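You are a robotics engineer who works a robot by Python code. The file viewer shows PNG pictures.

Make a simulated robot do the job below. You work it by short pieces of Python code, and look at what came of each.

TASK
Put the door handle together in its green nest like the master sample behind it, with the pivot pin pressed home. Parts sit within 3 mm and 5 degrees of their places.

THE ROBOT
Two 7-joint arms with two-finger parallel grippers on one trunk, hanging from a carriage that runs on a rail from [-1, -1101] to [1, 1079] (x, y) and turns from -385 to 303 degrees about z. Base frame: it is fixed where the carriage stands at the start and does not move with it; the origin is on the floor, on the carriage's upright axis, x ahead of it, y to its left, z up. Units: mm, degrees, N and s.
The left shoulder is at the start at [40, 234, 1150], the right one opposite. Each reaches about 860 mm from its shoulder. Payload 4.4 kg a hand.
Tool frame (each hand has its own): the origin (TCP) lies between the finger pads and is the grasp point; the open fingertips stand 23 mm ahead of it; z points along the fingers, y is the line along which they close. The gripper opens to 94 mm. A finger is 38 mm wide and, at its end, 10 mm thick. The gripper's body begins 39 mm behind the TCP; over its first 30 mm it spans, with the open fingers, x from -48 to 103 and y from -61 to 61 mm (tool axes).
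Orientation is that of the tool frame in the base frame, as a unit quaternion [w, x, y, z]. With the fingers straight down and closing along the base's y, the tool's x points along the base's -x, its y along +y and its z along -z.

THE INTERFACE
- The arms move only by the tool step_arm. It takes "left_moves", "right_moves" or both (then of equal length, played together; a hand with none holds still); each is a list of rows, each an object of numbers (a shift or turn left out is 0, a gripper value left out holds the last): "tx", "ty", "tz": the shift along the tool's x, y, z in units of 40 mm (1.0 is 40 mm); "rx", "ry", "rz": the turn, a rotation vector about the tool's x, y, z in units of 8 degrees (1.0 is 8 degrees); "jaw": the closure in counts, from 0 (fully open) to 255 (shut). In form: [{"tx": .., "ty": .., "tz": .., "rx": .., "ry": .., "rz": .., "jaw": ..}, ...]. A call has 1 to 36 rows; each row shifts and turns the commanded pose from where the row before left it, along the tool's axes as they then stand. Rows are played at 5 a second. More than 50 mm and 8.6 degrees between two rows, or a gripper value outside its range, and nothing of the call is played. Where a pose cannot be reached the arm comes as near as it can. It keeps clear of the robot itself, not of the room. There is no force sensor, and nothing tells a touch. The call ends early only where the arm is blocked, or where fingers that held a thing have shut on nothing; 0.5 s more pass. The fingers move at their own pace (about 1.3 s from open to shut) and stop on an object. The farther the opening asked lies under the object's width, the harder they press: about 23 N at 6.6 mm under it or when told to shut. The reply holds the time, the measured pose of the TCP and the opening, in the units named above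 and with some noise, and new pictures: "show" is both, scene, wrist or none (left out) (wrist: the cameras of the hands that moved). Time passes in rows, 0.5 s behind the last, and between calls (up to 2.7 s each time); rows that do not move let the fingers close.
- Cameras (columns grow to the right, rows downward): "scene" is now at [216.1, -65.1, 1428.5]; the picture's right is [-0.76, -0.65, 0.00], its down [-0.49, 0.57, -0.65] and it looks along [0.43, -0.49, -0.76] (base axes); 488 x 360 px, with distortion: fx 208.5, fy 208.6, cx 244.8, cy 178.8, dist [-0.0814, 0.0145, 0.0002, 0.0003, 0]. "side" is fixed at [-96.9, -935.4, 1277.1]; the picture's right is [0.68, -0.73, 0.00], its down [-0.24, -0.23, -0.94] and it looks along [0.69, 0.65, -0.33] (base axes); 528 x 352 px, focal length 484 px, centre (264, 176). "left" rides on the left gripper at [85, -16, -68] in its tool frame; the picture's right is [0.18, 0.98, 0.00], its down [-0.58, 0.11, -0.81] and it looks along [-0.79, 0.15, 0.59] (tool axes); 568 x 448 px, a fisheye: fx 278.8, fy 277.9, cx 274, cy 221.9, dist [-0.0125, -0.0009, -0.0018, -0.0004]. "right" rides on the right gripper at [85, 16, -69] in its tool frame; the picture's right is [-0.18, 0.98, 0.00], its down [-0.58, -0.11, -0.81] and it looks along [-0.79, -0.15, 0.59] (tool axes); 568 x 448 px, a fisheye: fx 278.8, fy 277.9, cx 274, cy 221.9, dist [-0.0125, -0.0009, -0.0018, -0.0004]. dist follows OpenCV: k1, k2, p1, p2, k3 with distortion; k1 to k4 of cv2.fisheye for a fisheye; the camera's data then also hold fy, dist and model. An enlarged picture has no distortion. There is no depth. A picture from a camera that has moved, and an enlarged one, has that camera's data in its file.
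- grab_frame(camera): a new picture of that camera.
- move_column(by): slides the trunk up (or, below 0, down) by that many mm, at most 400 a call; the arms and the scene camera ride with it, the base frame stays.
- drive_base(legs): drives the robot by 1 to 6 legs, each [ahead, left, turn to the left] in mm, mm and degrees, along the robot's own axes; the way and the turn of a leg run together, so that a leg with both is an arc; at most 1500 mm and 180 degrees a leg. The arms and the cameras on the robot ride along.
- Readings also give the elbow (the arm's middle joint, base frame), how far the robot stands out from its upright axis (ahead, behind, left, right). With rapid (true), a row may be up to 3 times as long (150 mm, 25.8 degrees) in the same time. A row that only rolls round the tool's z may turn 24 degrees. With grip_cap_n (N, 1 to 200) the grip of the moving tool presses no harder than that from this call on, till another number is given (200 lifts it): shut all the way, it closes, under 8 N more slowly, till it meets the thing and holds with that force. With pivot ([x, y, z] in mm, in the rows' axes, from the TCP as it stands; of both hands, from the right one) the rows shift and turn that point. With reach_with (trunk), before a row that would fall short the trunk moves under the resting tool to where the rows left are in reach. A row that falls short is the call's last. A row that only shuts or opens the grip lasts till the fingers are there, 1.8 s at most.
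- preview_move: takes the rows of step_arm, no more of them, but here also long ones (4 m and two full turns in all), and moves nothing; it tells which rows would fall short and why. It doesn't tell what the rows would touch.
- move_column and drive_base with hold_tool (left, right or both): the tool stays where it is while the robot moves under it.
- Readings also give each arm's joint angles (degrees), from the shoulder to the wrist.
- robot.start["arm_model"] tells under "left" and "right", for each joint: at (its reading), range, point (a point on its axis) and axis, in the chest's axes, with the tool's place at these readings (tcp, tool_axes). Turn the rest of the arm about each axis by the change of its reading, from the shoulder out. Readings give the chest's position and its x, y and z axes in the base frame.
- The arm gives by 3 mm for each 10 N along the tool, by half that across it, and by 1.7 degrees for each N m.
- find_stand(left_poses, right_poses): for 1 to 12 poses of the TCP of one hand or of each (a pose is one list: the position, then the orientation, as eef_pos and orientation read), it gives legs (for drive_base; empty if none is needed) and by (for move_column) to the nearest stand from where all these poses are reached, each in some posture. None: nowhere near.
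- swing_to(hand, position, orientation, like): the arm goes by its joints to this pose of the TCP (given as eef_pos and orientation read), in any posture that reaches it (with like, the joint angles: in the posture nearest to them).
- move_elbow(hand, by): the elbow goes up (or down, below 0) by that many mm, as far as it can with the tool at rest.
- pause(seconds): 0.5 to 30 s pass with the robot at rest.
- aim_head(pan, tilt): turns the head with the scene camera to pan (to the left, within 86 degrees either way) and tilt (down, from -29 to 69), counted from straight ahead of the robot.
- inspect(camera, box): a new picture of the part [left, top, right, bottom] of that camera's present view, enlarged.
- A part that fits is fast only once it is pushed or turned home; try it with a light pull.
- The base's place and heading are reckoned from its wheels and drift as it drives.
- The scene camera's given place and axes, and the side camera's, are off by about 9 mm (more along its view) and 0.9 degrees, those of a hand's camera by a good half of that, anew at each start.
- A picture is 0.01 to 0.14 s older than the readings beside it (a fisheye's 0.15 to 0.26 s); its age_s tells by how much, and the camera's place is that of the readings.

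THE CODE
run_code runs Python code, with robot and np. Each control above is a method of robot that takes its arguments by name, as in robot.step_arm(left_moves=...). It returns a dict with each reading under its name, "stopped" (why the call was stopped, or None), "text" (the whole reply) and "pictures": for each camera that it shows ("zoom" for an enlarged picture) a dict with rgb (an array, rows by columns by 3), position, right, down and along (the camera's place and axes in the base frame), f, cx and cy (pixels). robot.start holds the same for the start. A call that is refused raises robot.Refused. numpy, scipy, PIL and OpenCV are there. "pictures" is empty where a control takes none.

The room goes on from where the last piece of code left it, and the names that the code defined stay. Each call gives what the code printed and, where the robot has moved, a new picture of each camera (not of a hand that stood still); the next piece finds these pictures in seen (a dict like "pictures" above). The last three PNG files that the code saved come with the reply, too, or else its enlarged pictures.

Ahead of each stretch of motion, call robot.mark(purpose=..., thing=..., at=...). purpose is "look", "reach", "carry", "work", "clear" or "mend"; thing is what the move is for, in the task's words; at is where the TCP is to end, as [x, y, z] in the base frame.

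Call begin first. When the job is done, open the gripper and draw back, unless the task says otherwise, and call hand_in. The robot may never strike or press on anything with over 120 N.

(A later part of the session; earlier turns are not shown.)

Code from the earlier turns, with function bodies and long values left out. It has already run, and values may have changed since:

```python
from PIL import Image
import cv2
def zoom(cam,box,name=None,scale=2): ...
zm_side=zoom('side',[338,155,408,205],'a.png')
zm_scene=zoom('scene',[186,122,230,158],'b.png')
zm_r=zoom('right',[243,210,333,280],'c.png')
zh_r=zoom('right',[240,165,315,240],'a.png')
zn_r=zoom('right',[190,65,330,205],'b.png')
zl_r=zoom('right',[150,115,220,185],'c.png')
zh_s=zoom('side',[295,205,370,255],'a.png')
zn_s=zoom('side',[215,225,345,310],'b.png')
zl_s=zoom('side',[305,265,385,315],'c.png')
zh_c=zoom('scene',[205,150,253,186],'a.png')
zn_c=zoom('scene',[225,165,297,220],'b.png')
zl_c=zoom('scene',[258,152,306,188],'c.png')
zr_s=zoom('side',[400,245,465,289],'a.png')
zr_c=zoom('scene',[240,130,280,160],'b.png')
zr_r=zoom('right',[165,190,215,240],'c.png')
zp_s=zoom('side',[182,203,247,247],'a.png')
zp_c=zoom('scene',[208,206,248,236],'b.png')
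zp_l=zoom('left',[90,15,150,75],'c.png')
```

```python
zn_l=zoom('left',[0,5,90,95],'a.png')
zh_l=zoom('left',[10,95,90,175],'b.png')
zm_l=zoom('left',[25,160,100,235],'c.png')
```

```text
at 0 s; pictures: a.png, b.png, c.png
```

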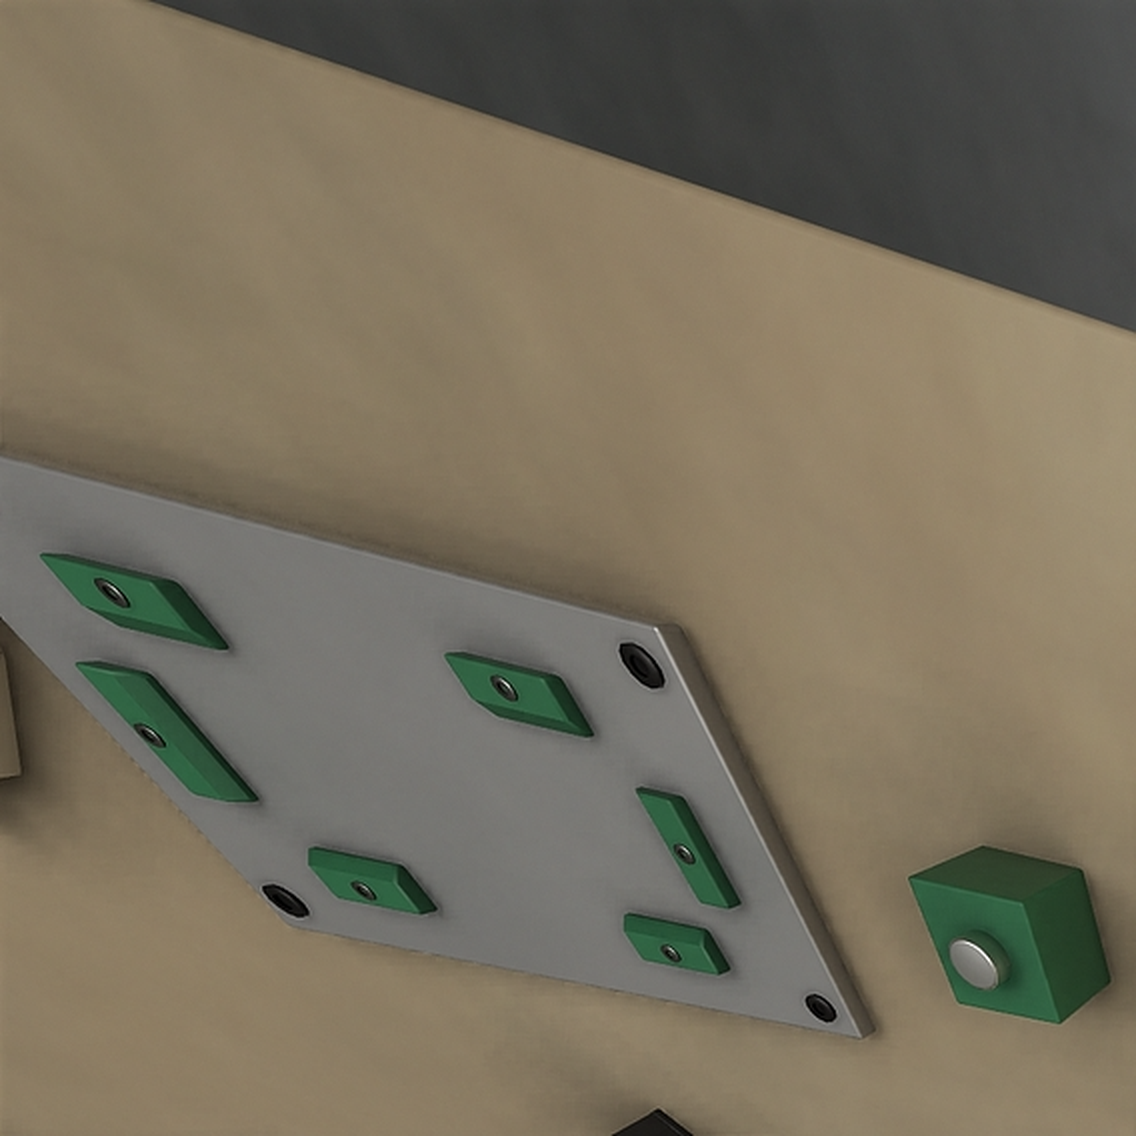

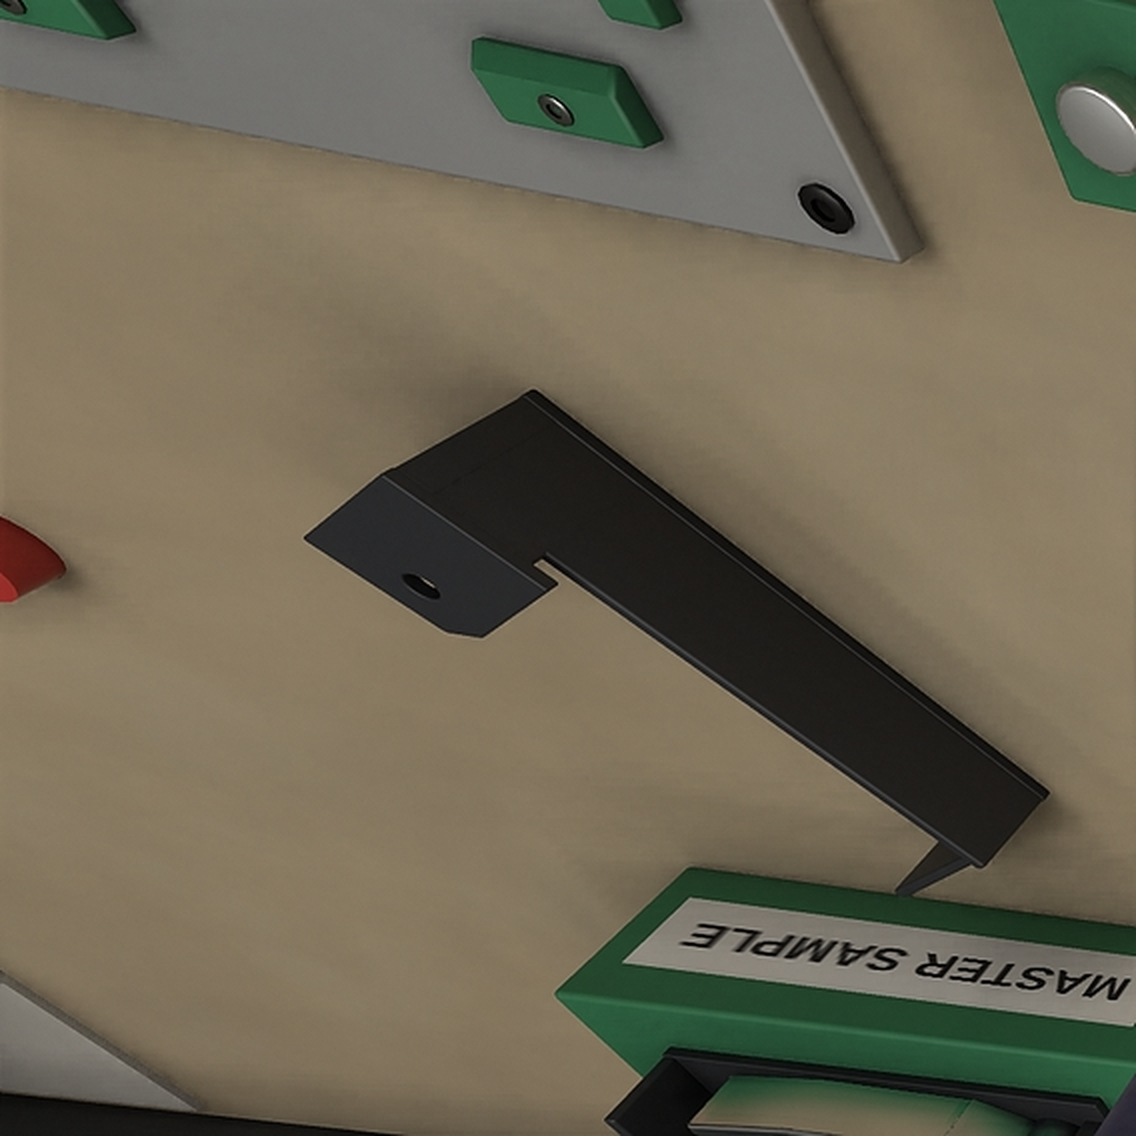

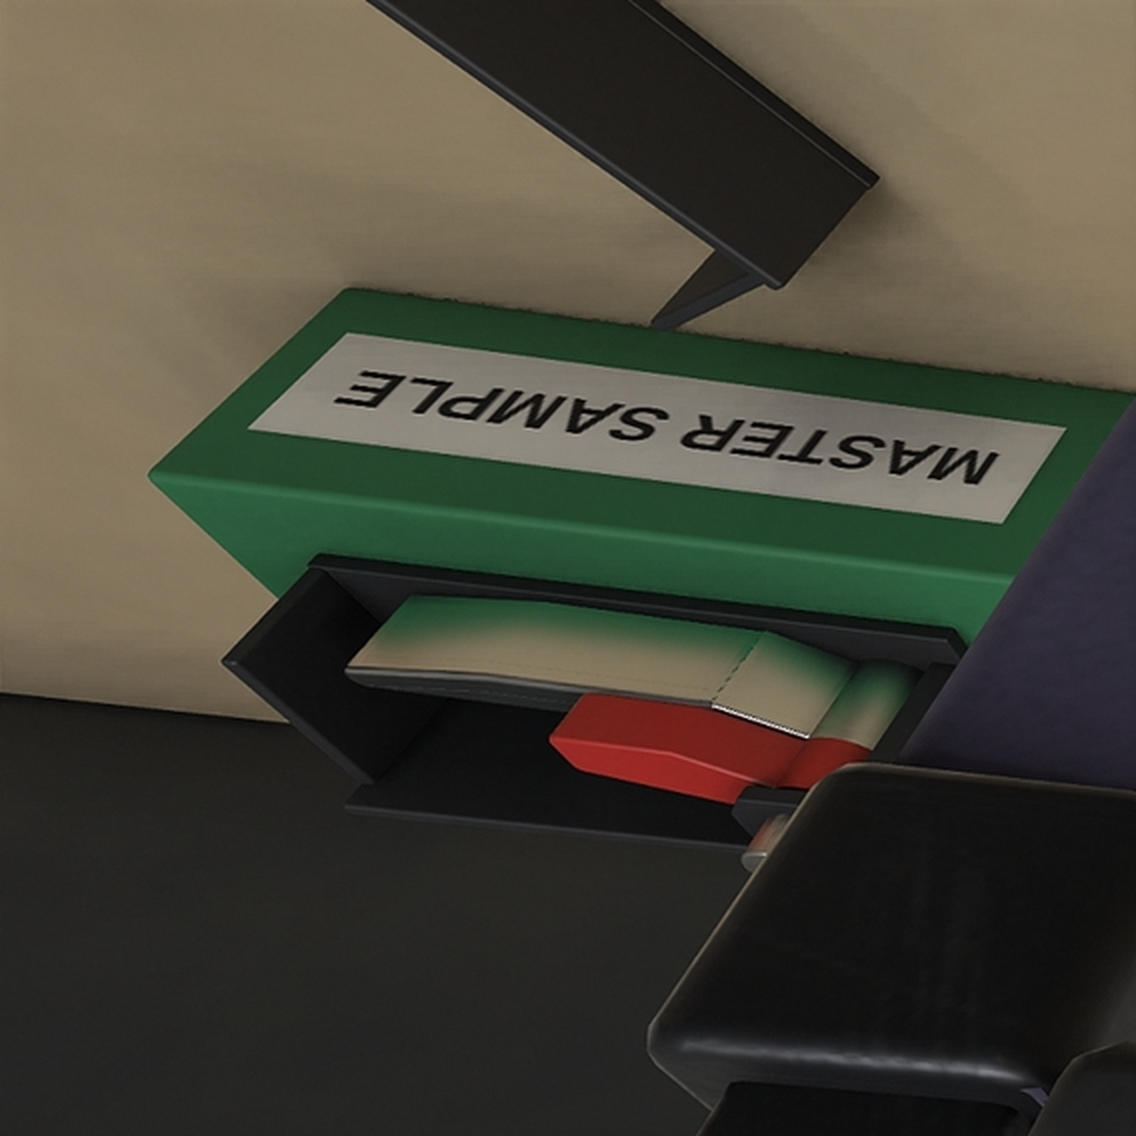

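```python
from scipy.spatial.transform import Rotation as Rot
from scipy.optimize import least_squares
np.set_printoptions(precision=2,suppress=True,linewidth=160)
OBS=[]
def add(cam,p,d,s=2):
    for k,v in d.items(): OBS.append((cam,p,k,np.array(v,float)/s))
add('right',zn_r,dict(bNL=(954,383),bNR=(163,522),bFL=(979,724),bFR=(300,825),sNL=(773,484),sNR=(348,556),sL=(909,595),sR=(288,693),sFL=(813,728),sFR=(433,784),pNL=(997,329),pNR=(110,488),pFL=(1019,744),pFR=(280,852)))
add('side',zn_s,dict(bNL=(118,245),bFL=(375,123),bFR=(937,366),bNR=(687,523),sL=(290,177),sFL=(460,165),sNL=(271,260),sNR=(580,407),sFR=(766,298),sR=(767,393),pNL=(65,256),pFL=(375,107),pFR=(996,374),pNR=(694,568)))
add('scene',zn_c,dict(bFR=(560,94),bNR=(798,238),bFL=(181,442),bNL=(429,621),sFR=(513,172),sR=(653,176),sNR=(691,283),sFL=(307,363),sL=(336,484),sNL=(490,489),pFR=(553,69),pNR=(841,241),pFL=(135,450),pNL=(434,670)))
add('left',zn_l,dict(bNL=(640,666),bFL=(819,1008),bFR=(283,900),sNR=(111,593),sR=(149,736),sNL=(504,688),sL=(684,853),sFL=(671,953),sFR=(363,890),pNL=(658,627),pFL=(862,1038)))
add('side',zp_s,dict(gNL=(332,215),gNR=(503,291),gFR=(697,210),gbNL=(347,551),gbNR=(514,630),gbFR=(707,545),pin=(512,135)))
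add('scene',zp_c,dict(gFR=(472,140),gNR=(654,285),gNL=(479,455),gFL=(296,305),gbNR=(666,461),gbNL=(499,627),gbFL=(326,484),pin=(470,251)))
add('left',zp_l,dict(gNR=(345,500),gNL=(665,572),gFL=(766,909),gFR=(481,850),gbNR=(552,411),gbNL=(830,478),gbFL=(909,789),pin=(524,740)))
add('right',zh_r,dict(hBE=(348,435),hFE=(138,573),hC1=(283,665),hC2=(340,658),hBI=(514,548),hH=(290,601),hbBE=(355,162),hbFE=(115,338),htBF=(994,824),hbBF=(980,622),heF=(746,918)))
add('scene',zh_c,dict(hBE=(787,359),hFE=(812,225),hC1=(686,213),hC2=(661,233),hBI=(638,346),hH=(721,252),hbBE=(788,523),htBF=(147,329),hbBF=(166,461),heF=(203,195)))
add('side',zh_s,dict(hBE=(375,349),hFE=(650,369),hC1=(655,292),hC2=(615,276),hBI=(387,262),hH=(578,312),hbBE=(360,651),hbFE=(695,678),htBF=(425,56),heF=(719,114)))
add('left',zh_l,dict(hBE=(385,474),hFE=(304,538),hC1=(447,632),hC2=(483,637),hBI=(546,591),hH=(421,586),hbBE=(534,389),htBF=(984,866),hbBF=(1050,794)))
add('right',zl_r,dict(lH=(408,861),lKi=(503,773),lKo=(582,808),lT=(735,380),lM=(706,582)))
add('side',zl_s,dict(lH=(849,298),lKi=(675,282),lKo=(660,239),lT=(98,270)))
add('scene',zl_c,dict(lH=(505,163),lKi=(499,238),lKo=(452,236),lT=(546,505),lM=(488,396)))
add('side',zr_s,dict(rH=(334,272),rK=(548,364),rTf=(766,382),rTb=(746,333)))
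add('scene',zr_c,dict(rH=(422,351),rK=(518,289),rTf=(527,214),rTb=(469,210)))
add('right',zr_r,dict(rH=(650,553),rK=(472,564),rTb=(455,663)))
add('side',zm_side,dict(mP=(244,123),mFE=(118,180),mC1=(248,212),mBI=(400,165),mtFE=(74,438),mbFF=(767,663),mtBF=(937,357),mrK=(297,277),mrTf=(428,310),mrTb=(453,289),mlKo=(284,353),mlT=(703,457),mlKob=(277,483)))
add('scene',zm_scene,dict(mP=(203,347),mFE=(181,454),mBI=(174,302),mtFE=(249,641),mtBF=(538,123),mbFF=(706,351),mrK=(358,396),mrTf=(445,340),mrTb=(410,320),mlKo=(364,452),mlT=(611,275),mlKob=(378,538)))
add('right',zm_r,dict(mtFE=(908,607),mbFF=(221,658),mrK=(714,819),mrTf=(580,827),mrTb=(588,857),mlKo=(711,753),mlKob=(706,644),mlT=(319,795)))
add('left',zm_l,dict(mtFE=(947,640),mbFF=(317,553),mrK=(671,753),mrTf=(549,738),mrTb=(578,769),mlKo=(714,706),mlKob=(765,631),mlT=(346,674)))
def camR(p): 
    M=np.array([p['right'],p['down'],p['along']]).T
    u,s,vt=np.linalg.svd(M); return u@vt
def campose(p,c):
    R=camR(p); return p['position']+R@c[:3], R@Rot.from_rotvec(np.radians(c[3:6])).as_matrix()
def proj(p,c,X):
    o,R=campose(p,c); q=(np.atleast_2d(X)-o)@R
    return np.squeeze(np.c_[p['f']*q[:,0]/q[:,2]+p['cx'],p['f']*q[:,1]/q[:,2]+p['cy']])
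def ray(p,c,uv):
    o,R=campose(p,c); d=R@np.array([(uv[0]-p['cx'])/p['f'],(uv[1]-p['cy'])/p['f'],1]); return o,d/np.linalg.norm(d)
def tri(rs):
    A=np.zeros((3,3));b=np.zeros(3)
    for o,d in rs:
        M=np.eye(3)-np.outer(d,d);A+=M;b+=M@o
    return np.linalg.solve(A,b)
cams=['right','left','scene','side']
names=sorted({o[2] for o in OBS})
X0=np.array([tri([ray(o[1],np.zeros(6),o[3]) for o in OBS if o[2]==n]) for n in names])
sig={'right':[3,3,4,.3,.3,.3],'left':[3,3,4,.3,.3,.3],'scene':[5,5,8,.55,.55,.55],'side':[5,5,8,.55,.55,.55]}
def res(x):
    C={c:x[6*i:6*i+6] for i,c in enumerate(cams)}; P=dict(zip(names,x[24:].reshape(-1,3)))
    r=[(proj(p,C[c],P[k])-uv)/1.0 for c,p,k,uv in OBS]
    r+= [C[c]/np.array(sig[c]) for c in cams]
    for grp in (['bNL','bNR','bFL','bFR'],['sNL','sNR','sL','sR','sFL','sFR'],['gbNL','gbNR','gbFL','hbBE','hbBF','hbFE']):
        z=np.array([P[k][2] for k in grp]); r.append((z-z.mean())/0.2)
    return np.concatenate(r)
names=[n for n in names if sum(o[2]==n for o in OBS)>1]
```

```text
at 0 s; pictures: none, as the robot has not moved
```

```python
print(len(names),X0.shape)
sol=least_squares(res,np.r_[np.zeros(24),X0.ravel()],loss='soft_l1')
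C={c:sol.x[6*i:6*i+6] for i,c in enumerate(cams)}; P=dict(zip(names,sol.x[24:].reshape(-1,3)))
for c in cams: print(c,C[c])
for n in names: print(n,P[n],[round(float(np.linalg.norm(proj(p,C[c],P[k])-uv)),1) for c,p,k,uv in OBS if k==n])
```

```text
54 (56, 3)
Traceback (most recent call last):
  File "code10", line 2, in <module>
    sol=least_squares(res,np.r_[np.zeros(24),X0.ravel()],loss='soft_l1')
  File "code9", line 50, in res
    r=[(proj(p,C[c],P[k])-uv)/1.0 for c,p,k,uv in OBS]
                    ~^^^
KeyError: 'gbFR'
at 0 s; pictures: none, as the robot has not moved
```

```python
OBS=[o for o in OBS if o[2] in names]
X0=np.array([tri([ray(o[1],np.zeros(6),o[3]) for o in OBS if o[2]==n]) for n in names])
def res(x):
    C={c:x[6*i:6*i+6] for i,c in enumerate(cams)}; P=dict(zip(names,x[24:].reshape(-1,3)))
    r=[(proj(p,C[c],P[k])-uv)/1.0 for c,p,k,uv in OBS]
    r+= [C[c]/np.array(sig[c]) for c in cams]
    for grp in (['bNL','bNR','bFL','bFR'],['sNL','sNR','sL','sR','sFL','sFR'],['gbNL','gbNR','hbBE','hbBF','hbFE']):
        z=np.array([P[k][2] for k in grp]); r.append((z-z.mean())/0.2)
    return np.concatenate(r)
sol=least_squares(res,np.r_[np.zeros(24),X0.ravel()])
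C={c:sol.x[6*i:6*i+6] for i,c in enumerate(cams)}; P=dict(zip(names,sol.x[24:].reshape(-1,3)))
for c in cams: print(c,C[c])
for n in names: print(n,P[n],[round(float(np.linalg.norm(proj(p,C[c],P[k])-uv)),1) for c,p,k,uv in OBS if k==n])
```

```text
right [ 1.04  0.74  3.81  0.07 -0.07  0.13]
left [ 0.51 -1.97  0.18  0.45 -0.13 -0.29]
scene [ 2.76 -5.2  -4.21  0.21 -0.04 -0.19]
side [-3.05 -1.3  -4.6   0.38 -0.26 -0.11]
bFL [ 498.18 -359.52  862.55] [0.3, 0.3, 0.6, 0.5]
bFR [ 498.1  -521.52  862.53] [0.2, 0.1, 0.2, 0.2]
bNL [ 416.27 -359.52  862.55] [0.3, 0.2, 0.4, 0.3]
bNR [ 416.31 -521.57  862.48] [0.4, 0.4, 0.4]
gFL [ 473.09 -255.08  896.53] [0.4, 0.4]
gFR [ 472.95 -286.36  896.76] [0.5, 0.4, 0.6]
gNL [ 441.67 -254.87  896.42] [0.2, 0.9, 0.6]
gNR [ 441.69 -286.39  896.22] [0.2, 0.7, 0.4]
gbFL [ 472.68 -254.57  851.84] [0.5, 0.5]
gbNL [ 441.66 -254.88  851.27] [0.4, 0.3, 0.0]
gbNR [ 441.58 -286.12  851.27] [0.4, 0.4, 0.6]
hBE [ 555.91 -458.04  895.19] [0.4, 1.0, 0.5, 1.0]
hBI [ 578.49 -443.02  895.4 ] [0.4, 0.3, 0.9, 0.6]
hC1 [ 595.02 -474.68  895.31] [0.4, 0.5, 0.2, 0.1]
hC2 [ 595.33 -467.77  895.12] [0.4, 0.6, 1.2, 0.6]
hFE [ 575.17 -487.7   895.24] [0.4, 0.6, 0.3, 0.2]
hH [ 582.98 -470.98  895.48] [0.7, 0.4, 0.7, 0.2]
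hbBE [ 555.59 -458.1   851.32] [0.6, 0.2, 0.9, 0.4]
hbBF [ 655.9 -392.5  851.3] [0.3, 0.8, 0.7]
hbFE [ 579.84 -494.47  851.28] [0.4, 0.5]
heF [ 678.5  -428.75  880.71] [1.0, 1.0, 0.6]
htBF [ 655.04 -392.82  886.79] [0.8, 0.9, 0.6, 0.6]
lH [ 483.63 -605.75  872.97] [0.3, 0.4, 0.3]
lKi [ 473.48 -588.33  872.23] [0.4, 0.2, 0.6]
lKo [ 480.25 -581.76  872.37] [1.3, 0.5, 2.2]
lM [ 451.1  -551.74  873.45] [0.1, 0.2]
lT [ 427.94 -537.68  872.39] [1.5, 1.1, 1.9]
mBI [ 768.23 -408.48  955.55] [0.2, 0.2]
mFE [ 732.98 -380.89  955.34] [0.4, 0.5]
mP [ 742.59 -396.43  965.55] [0.0, 0.0]
mbFF [ 725.16 -500.22  911.7 ] [0.3, 0.3, 0.3, 0.1]
mlKo [ 727.7  -415.6   937.17] [0.5, 1.1, 1.1, 1.0]
mlKob [ 727.66 -415.65  916.42] [0.5, 1.1, 0.7, 1.0]
mlT [ 731.48 -483.79  936.97] [0.3, 0.6, 0.3, 0.8]
mrK [ 727.72 -416.61  949.63] [1.0, 1.4, 2.1, 0.4]
mrTb [ 736.69 -438.08  950.25] [0.3, 0.3, 0.6, 0.5]
mrTf [ 728.15 -438.89  949.23] [1.1, 0.6, 1.7, 0.5]
mtBF [ 768.31 -499.85  946.73] [0.1, 0.2]
mtFE [ 725.12 -380.64  914.98] [0.9, 0.4, 1.2, 0.7]
pFL [ 506.85 -350.85  860.69] [0.2, 0.4, 0.5, 0.3]
pFR [ 507.08 -530.15  860.27] [0.1, 0.3, 0.4]
pNL [ 407.95 -350.89  860.21] [1.0, 0.7, 0.5, 0.5]
pNR [ 408.18 -530.16  859.98] [0.6, 0.2, 0.9]
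pin [ 457.12 -270.67  906.84] [0.4, 0.8, 0.8]
rH [ 623.29 -621.64  864.1 ] [0.1, 0.6, 0.5]
rK [ 621.67 -646.74  863.5 ] [0.2, 0.6, 0.5]
rTb [ 642.43 -659.16  863.4 ] [0.3, 0.2, 0.4]
rTf [ 633.75 -665.17  863.52] [0.2, 0.4]
sFL [ 487.47 -396.44  868.55] [0.1, 0.5, 0.2, 0.3]
sFR [ 487.34 -484.57  868.52] [0.4, 0.4, 0.0, 0.2]
sL [ 457.18 -372.31  868.52] [0.3, 0.1, 0.1, 0.2]
sNL [ 427.06 -396.57  868.51] [0.0, 0.1, 0.3, 0.1]
sNR [ 427.12 -484.74  868.46] [0.3, 0.3, 0.2, 0.1]
sR [ 457.24 -508.76  868.48] [0.5, 0.1, 0.3, 0.5]
at 0 s; pictures: none, as the robot has not moved
```

```python
def avgzoom(cam,box,n=4):
    ps=[robot.inspect(camera=cam,box=box)['pictures']['zoom'] for i in range(n)]
    p=dict(ps[0]); p['rgb']=np.mean([q['rgb'].astype(float) for q in ps],0); return p
def show(p,name,gamma=1.0,scale=2,crop=None,lines=None,c=None,gain=1.0):
    a=np.clip(255*(gain*np.asarray(p['rgb'],float)/255)**gamma,0,255).astype(np.uint8)
    x0=y0=0
    if crop: x0,y0,x1,y1=crop; a=a[y0:y1,x0:x1]
    a=cv2.resize(a,None,fx=scale,fy=scale,interpolation=cv2.INTER_CUBIC)
    for L,col in (lines or []):
        uv=(np.atleast_2d(proj(p,c,L))-[x0,y0])*scale-0.5
        cv2.polylines(a,[np.round(uv*16).astype(np.int32)],False,col,1,cv2.LINE_AA,4)
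    Image.fromarray(a).save(name)
a1=avgzoom('side',[338,155,408,205]); show(a1,'a.png',0.5,4,(20,40,270,260),gain=1.8)
a2=avgzoom('scene',[186,122,230,158]); show(a2,'b.png',0.5,4,(10,120,260,340),gain=1.8)
a3=avgzoom('right',[265,235,325,295]); show(a3,'c.png',0.5,2,gain=1.8)
```

```text
at 0 s; pictures: a.png, b.png, c.png
```

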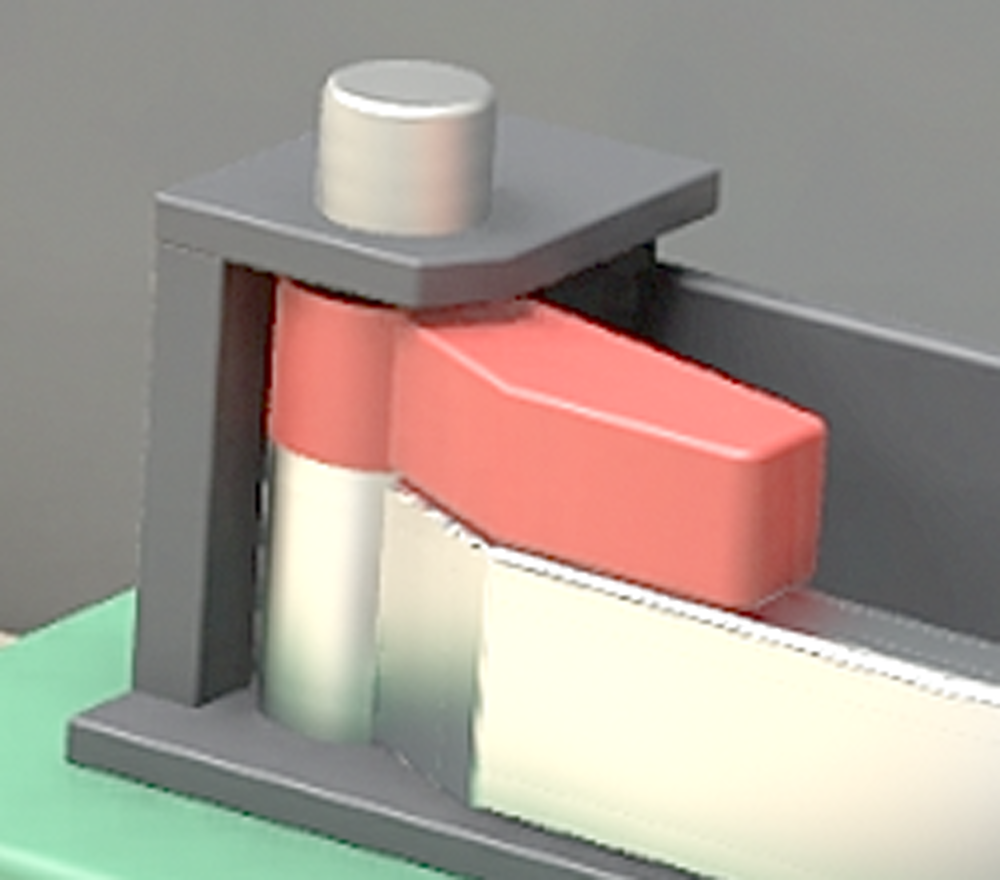

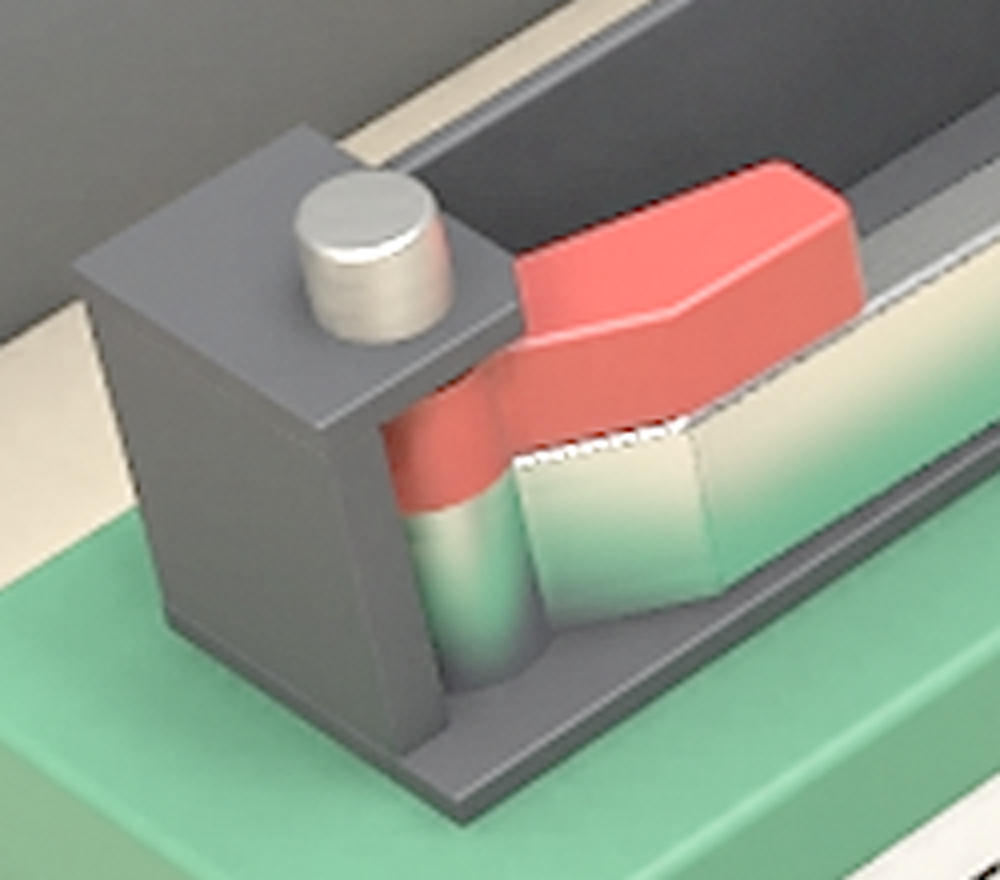

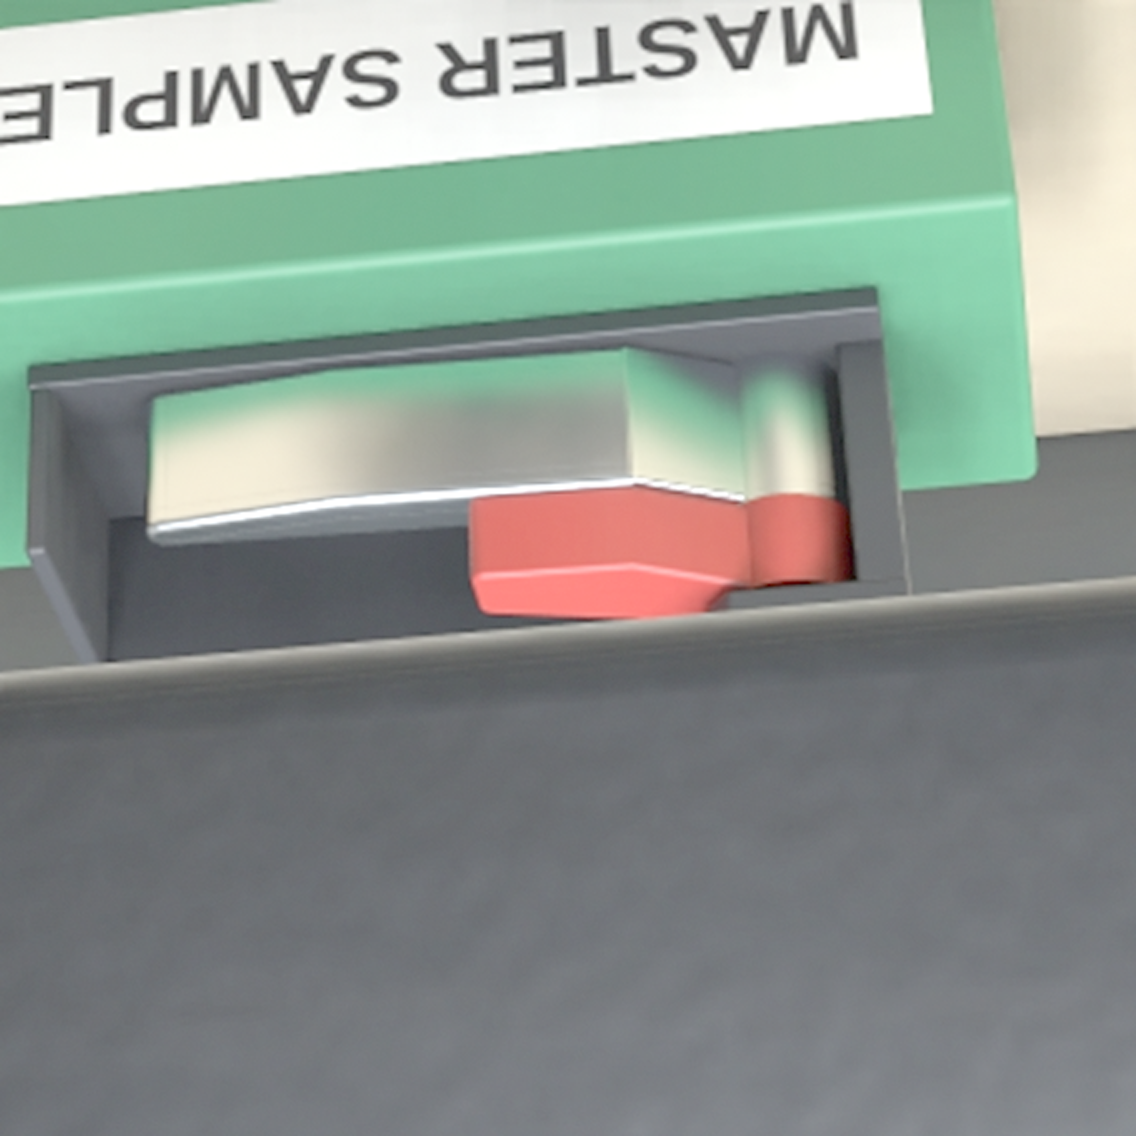

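```python
def onz(p,c,uv,z):
    o,d=ray(p,c,uv); return o+d*(z-o[2])/d[2]
def Rz(a): return Rot.from_euler('z',a,degrees=True).as_matrix()
def ortho(p,c,org,yaw,ur,vr,ppm=10,gamma=0.7,gain=1.3,grid=10,R=None):
    # image right = local +x, image up = local +y
    u=np.arange(ur[0],ur[1],1/ppm)+.5/ppm; v=np.arange(vr[1],vr[0],-1/ppm)-.5/ppm
    U,V=np.meshgrid(u,v); X=np.c_[U.ravel(),V.ravel(),0*U.ravel()]@(Rz(yaw) if R is None else R).T+org
    uv=proj(p,c,X).reshape(len(v),len(u),2).astype(np.float32)-0.5
    a=np.clip(255*(gain*np.asarray(p['rgb'],float)/255)**gamma,0,255).astype(np.uint8)
    a=cv2.remap(a,uv[...,0],uv[...,1],cv2.INTER_CUBIC)
    if grid:
        b=a.copy()
        for g in np.arange(np.ceil(ur[0]/grid)*grid,ur[1],grid):
            x=int(round((g-ur[0])*ppm)); cv2.line(b,(x,0),(x,len(v)),(0,255,255),1); cv2.putText(b,'%d'%g,(x+2,12),0,0.4,(255,255,0),1)
        for g in np.arange(np.ceil(vr[0]/grid)*grid,vr[1],grid):
            y=int(round((vr[1]-g)*ppm)); cv2.line(b,(0,y),(len(u),y),(0,255,255),1); cv2.putText(b,'%d'%g,(2,y-2),0,0.4,(255,255,0),1)
        a=cv2.addWeighted(a,.55,b,.45,0)
    return a
# part frame: origin on the pin axis, +x towards the lever tip (base -y when assembled), +y towards the back wall (base +x)
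A=[ortho(p,C[c],np.r_[P['lH'][:2],873.0],134,(-15,95),(-22,14)) for p,c in ((zl_r,'right'),(zl_c,'scene'),(zl_s,'side'))]
Image.fromarray(np.vstack(A)).save('a.png')
A=[ortho(p,C[c],np.r_[P['rH'][:2],864.1],-57.3,(-15,95),(-22,14)) for p,c in ((zr_r,'right'),(zr_c,'scene'),(zr_s,'side'))]
Image.fromarray(np.vstack(A)).save('b.png')
A=[ortho(p,C[c],np.r_[P['mP'][:2],z],-90,(-15,95),(-22,8)) for p,c,z in ((a2,'scene',937.4),(a1,'side',937.4),(a2,'scene',950.3),(a1,'side',950.3))]
Image.fromarray(np.vstack(A)).save('c.png')
hy=np.degrees(np.arctan2(*(P['hbBF']-P['hbBE'])[1::-1])); print(hy)
for n in names:
    if n[0]=='h': print(n,(P[n]-np.r_[P['hH'][:2],851.3])@Rz(hy))
    if n[0]=='m': print(n,(P[n]-np.r_[P['mP'][:2],911.4])@Rz(-90))
```

```text
33.18663600909278
hBE [-15.57  25.65  43.89]
hBI [11.55 25.85 44.1 ]
hC1 [ 8.05 -9.68 44.01]
hC2 [12.1  -4.08 43.82]
hFE [-15.69  -9.72  43.94]
hH [ 0.    0.   44.18]
hbBE [-15.87  25.77   0.02]
hbBF [103.99  25.77  -0.  ]
hbFE [-15.48 -17.94  -0.02]
heF [103.06 -16.94  29.41]
htBF [103.1   25.97  35.49]
mBI [12.05 25.65 44.15]
mFE [-15.54  -9.61  43.94]
mP [ 0.    0.   54.15]
mbFF [103.79 -17.42   0.3 ]
mlKo [ 19.17 -14.88  25.77]
mlKob [ 19.22 -14.93   5.02]
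mlT [ 87.36 -11.1   25.57]
mrK [ 20.18 -14.87  38.23]
mrTb [41.65 -5.89 38.85]
mrTf [ 42.46 -14.43  37.83]
mtBF [103.42  25.72  35.33]
mtFE [-15.79 -17.47   3.58]
at 0 s; pictures: a.png, b.png, c.png
```

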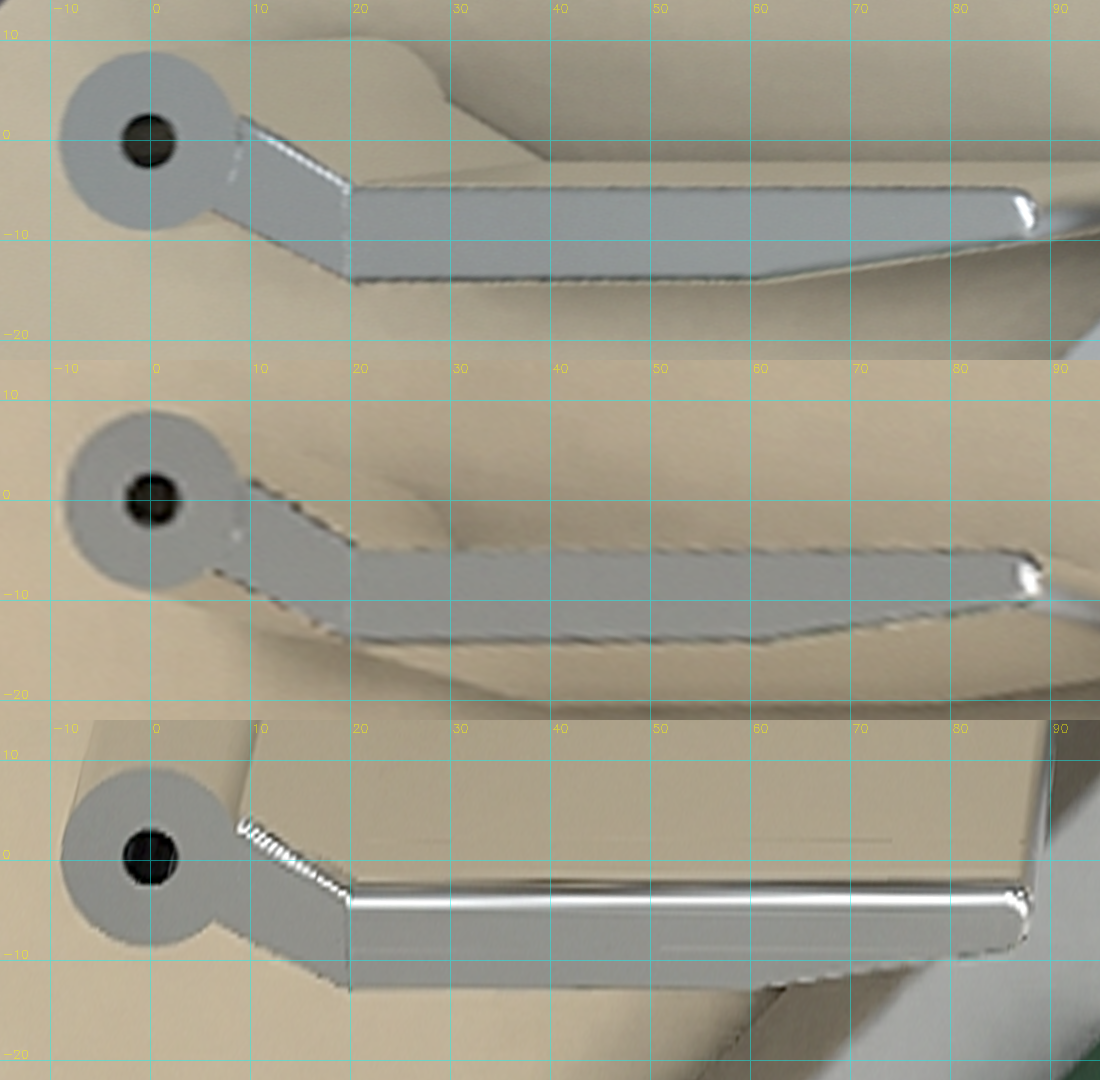

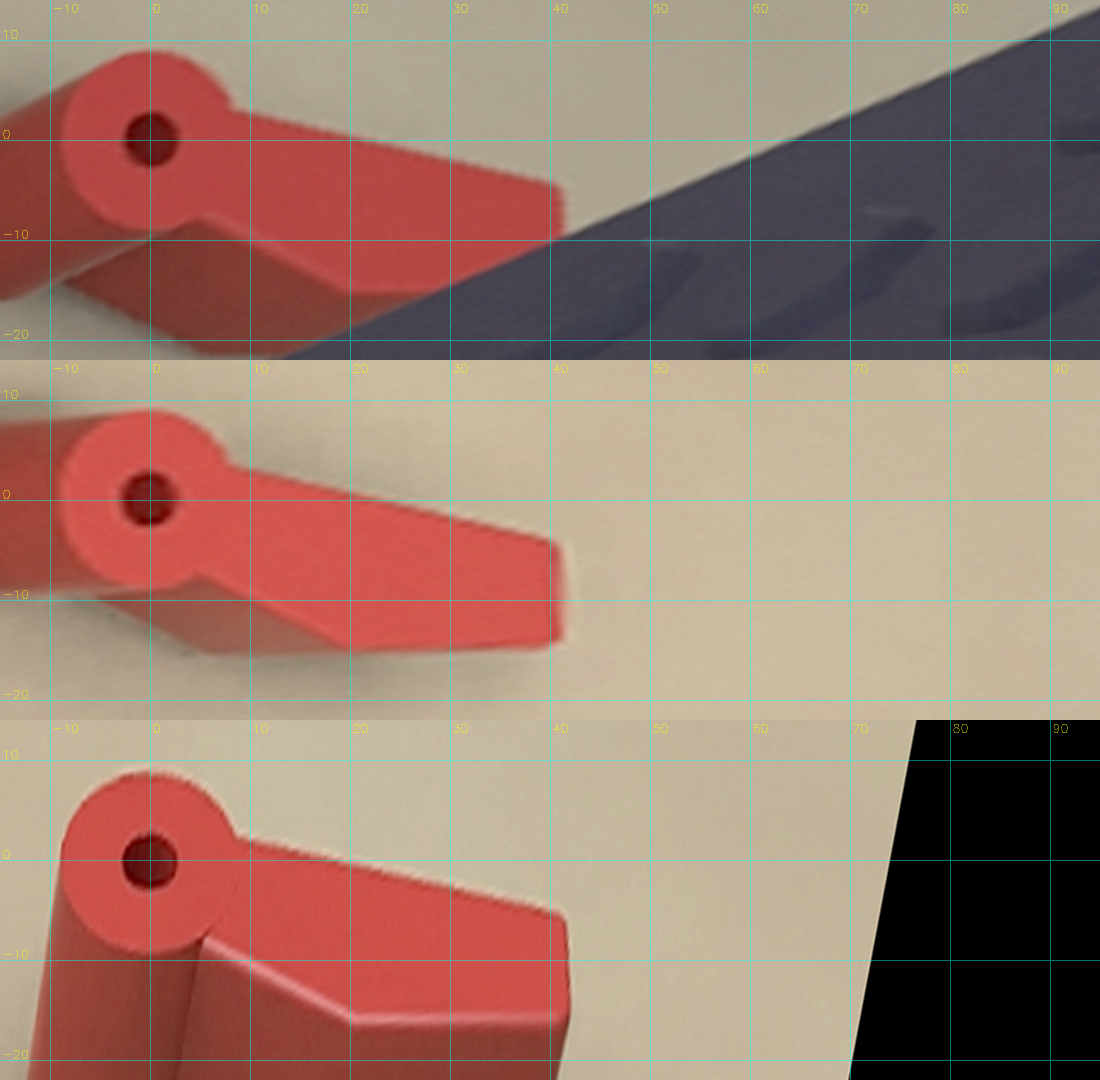

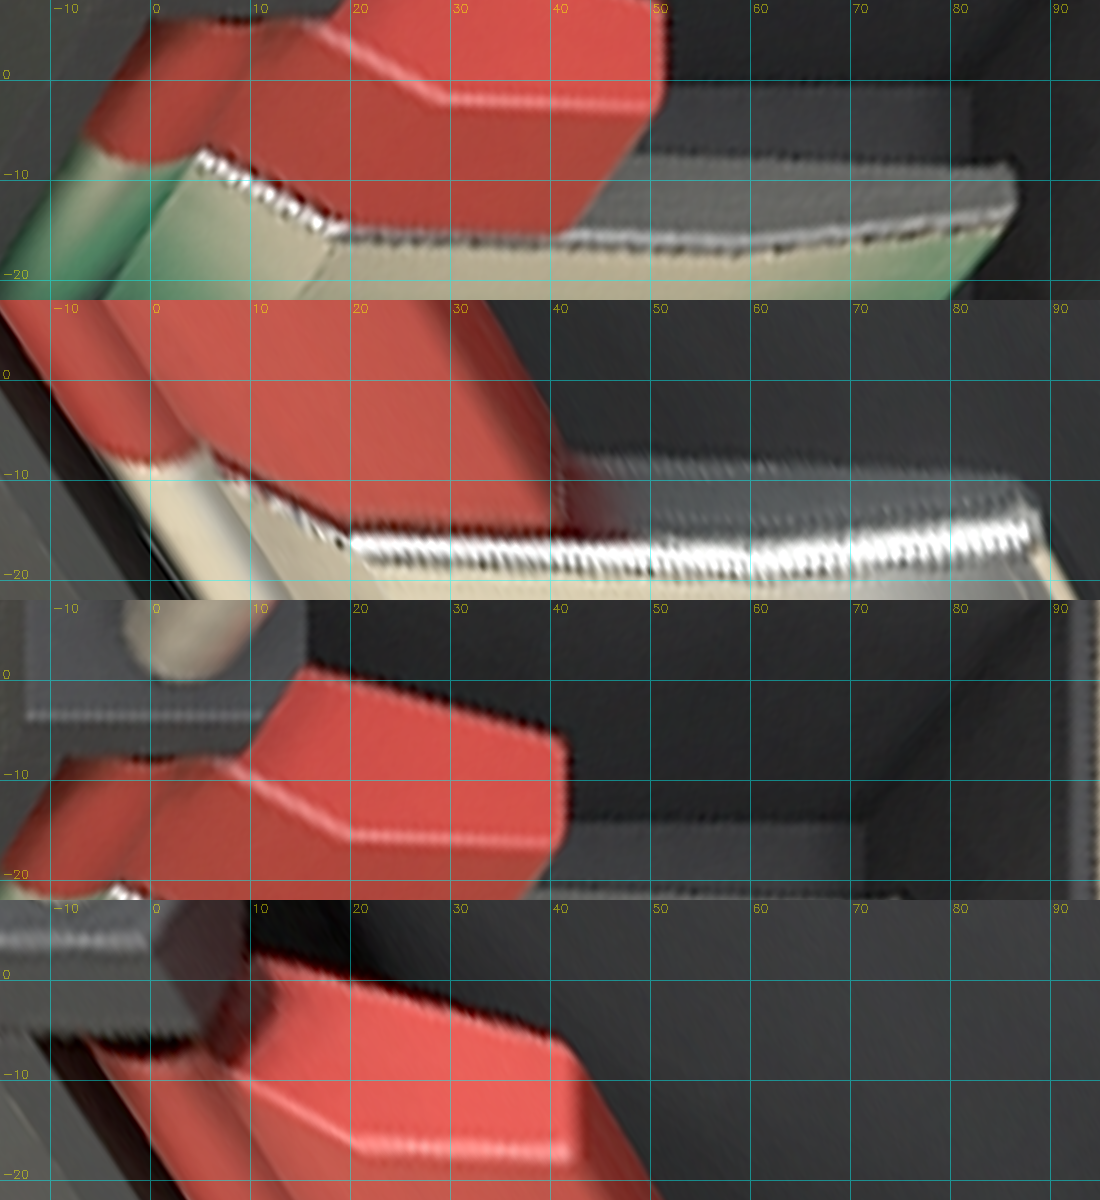

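```python
f1=avgzoom('side',[150,60,260,140],2); show(f1,'a.png',0.6,2,gain=1.6)
f2=avgzoom('scene',[280,140,350,200],2); show(f2,'b.png',0.6,2,gain=1.6)
f3=avgzoom('right',[70,60,500,300],2); show(f3,'c.png',0.7,2,gain=1.4)
print({a:b for a,b in f3.items() if a!='rgb'},f3['rgb'].shape)
for i in range(4):
    r=robot.grab_frame(camera='right'); print(r.keys() if i==0 else '', r.get('right_eef_pos'), r.get('right_orientation'), r['pictures']['right']['position'], r['pictures']['right']['along']*100)
```

```text
{'position': array([ 211.7, -375.4, 1214.9]), 'right': array([ 0.18,  0.98, -0.  ]), 'down': array([ 0.58, -0.11,  0.81]), 'along': array([ 0.79, -0.15, -0.59]), 'f': 237.0, 'cx': 258.1, 'cy': 349.3, 'age_s': 0.18} (568, 568, 3)
dict_keys(['stopped', 'text', 'taken', 'pictures']) None None [ 211.7 -375.4 1214.9] [ 79.28 -14.72 -59.14]
 None None [ 211.7 -375.4 1214.9] [ 79.28 -14.72 -59.14]
 None None [ 211.7 -375.4 1214.9] [ 79.28 -14.72 -59.14]
 None None [ 211.7 -375.4 1214.9] [ 79.28 -14.72 -59.14]
at 0 s; pictures: a.png, b.png, c.png
```

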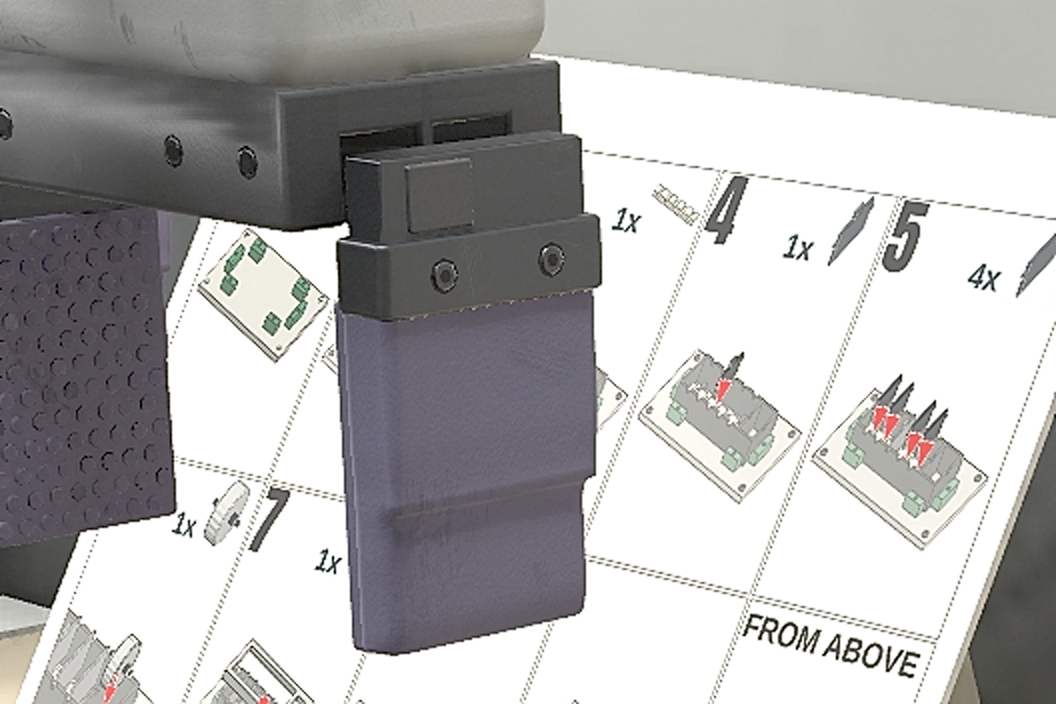

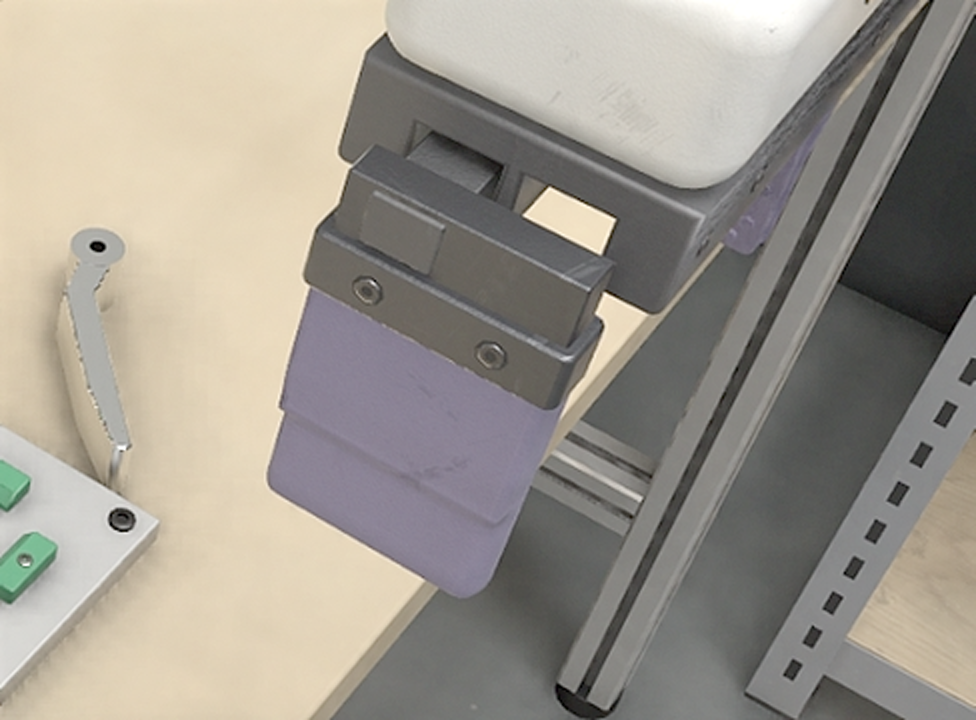

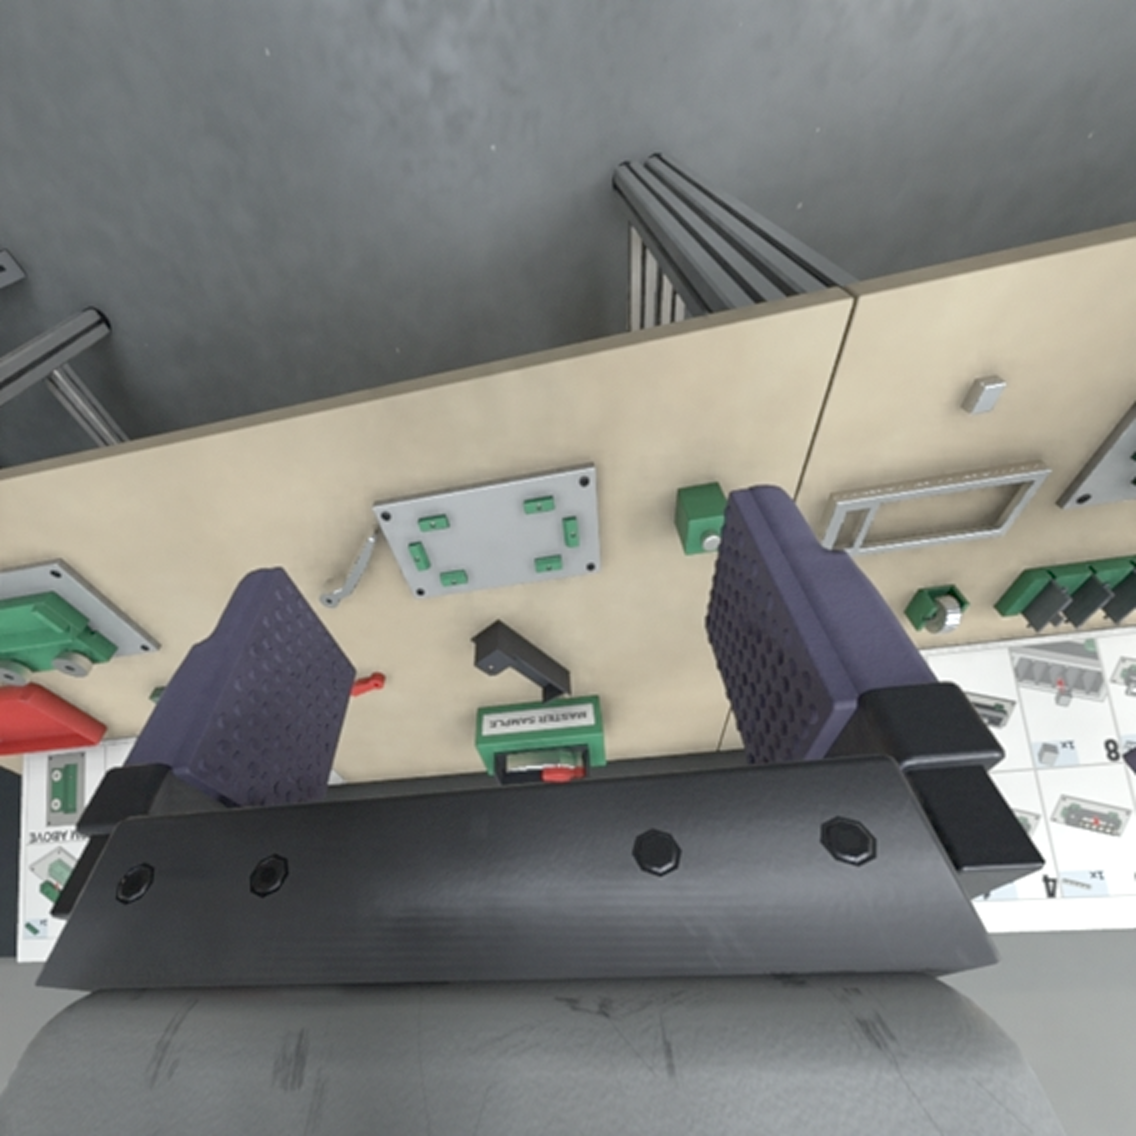

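```python
def qR(q): return Rot.from_quat([q[1],q[2],q[3],q[0]]).as_matrix()
def boxl(x,y,z):
    L=[]
    for zz in z: L.append(np.array([[x[0],y[0],zz],[x[1],y[0],zz],[x[1],y[1],zz],[x[0],y[1],zz],[x[0],y[0],zz]],float))
    for xx in x:
        for yy in y: L.append(np.array([[xx,yy,z[0]],[xx,yy,z[1]]],float))
    return L
def fingers(t,R,g):
    L=boxl((-19,19),(g/2,g/2+10),(-25,23))+boxl((-19,19),(-g/2,-g/2-10),(-25,23))
    return [(l@R.T+t,(255,255,0)) for l in L]
S=robot.start
t0=np.array(S['right_eef_pos']);R0=qR(S['right_orientation'])
FL=fingers(t0,R0,93.8)
f4=avgzoom('right',[360,100,500,260],2); f5=avgzoom('right',[70,140,210,290],2)
show(f1,'a.png',0.6,2,gain=1.6,lines=FL,c=C['side']);show(f2,'b.png',0.6,2,gain=1.6,lines=FL,c=C['scene'])
show(f4,'d.png',0.6,1,gain=1.6,lines=FL,c=C['right']);show(f5,'e.png',0.6,1,gain=1.6,lines=FL,c=C['right'])
def cat(fs,out):
    ims=[np.array(Image.open(f)) for f in fs]; h=max(i.shape[0] for i in ims)
    import os
    for f in fs: os.remove(f)
    Image.fromarray(np.hstack([np.pad(i,((0,h-i.shape[0]),(0,0),(0,0))) for i in ims])).save(out)
cat(['e.png','d.png'],'c.png')
o,Rc=campose(f4,C['right']); print((o-t0)@R0, (f4['position']-t0)@R0)
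```

```text
[ 83.23  15.82 -65.67] [ 86.87  15.44 -67.33]
at 0 s; pictures: a.png, b.png, c.png
```

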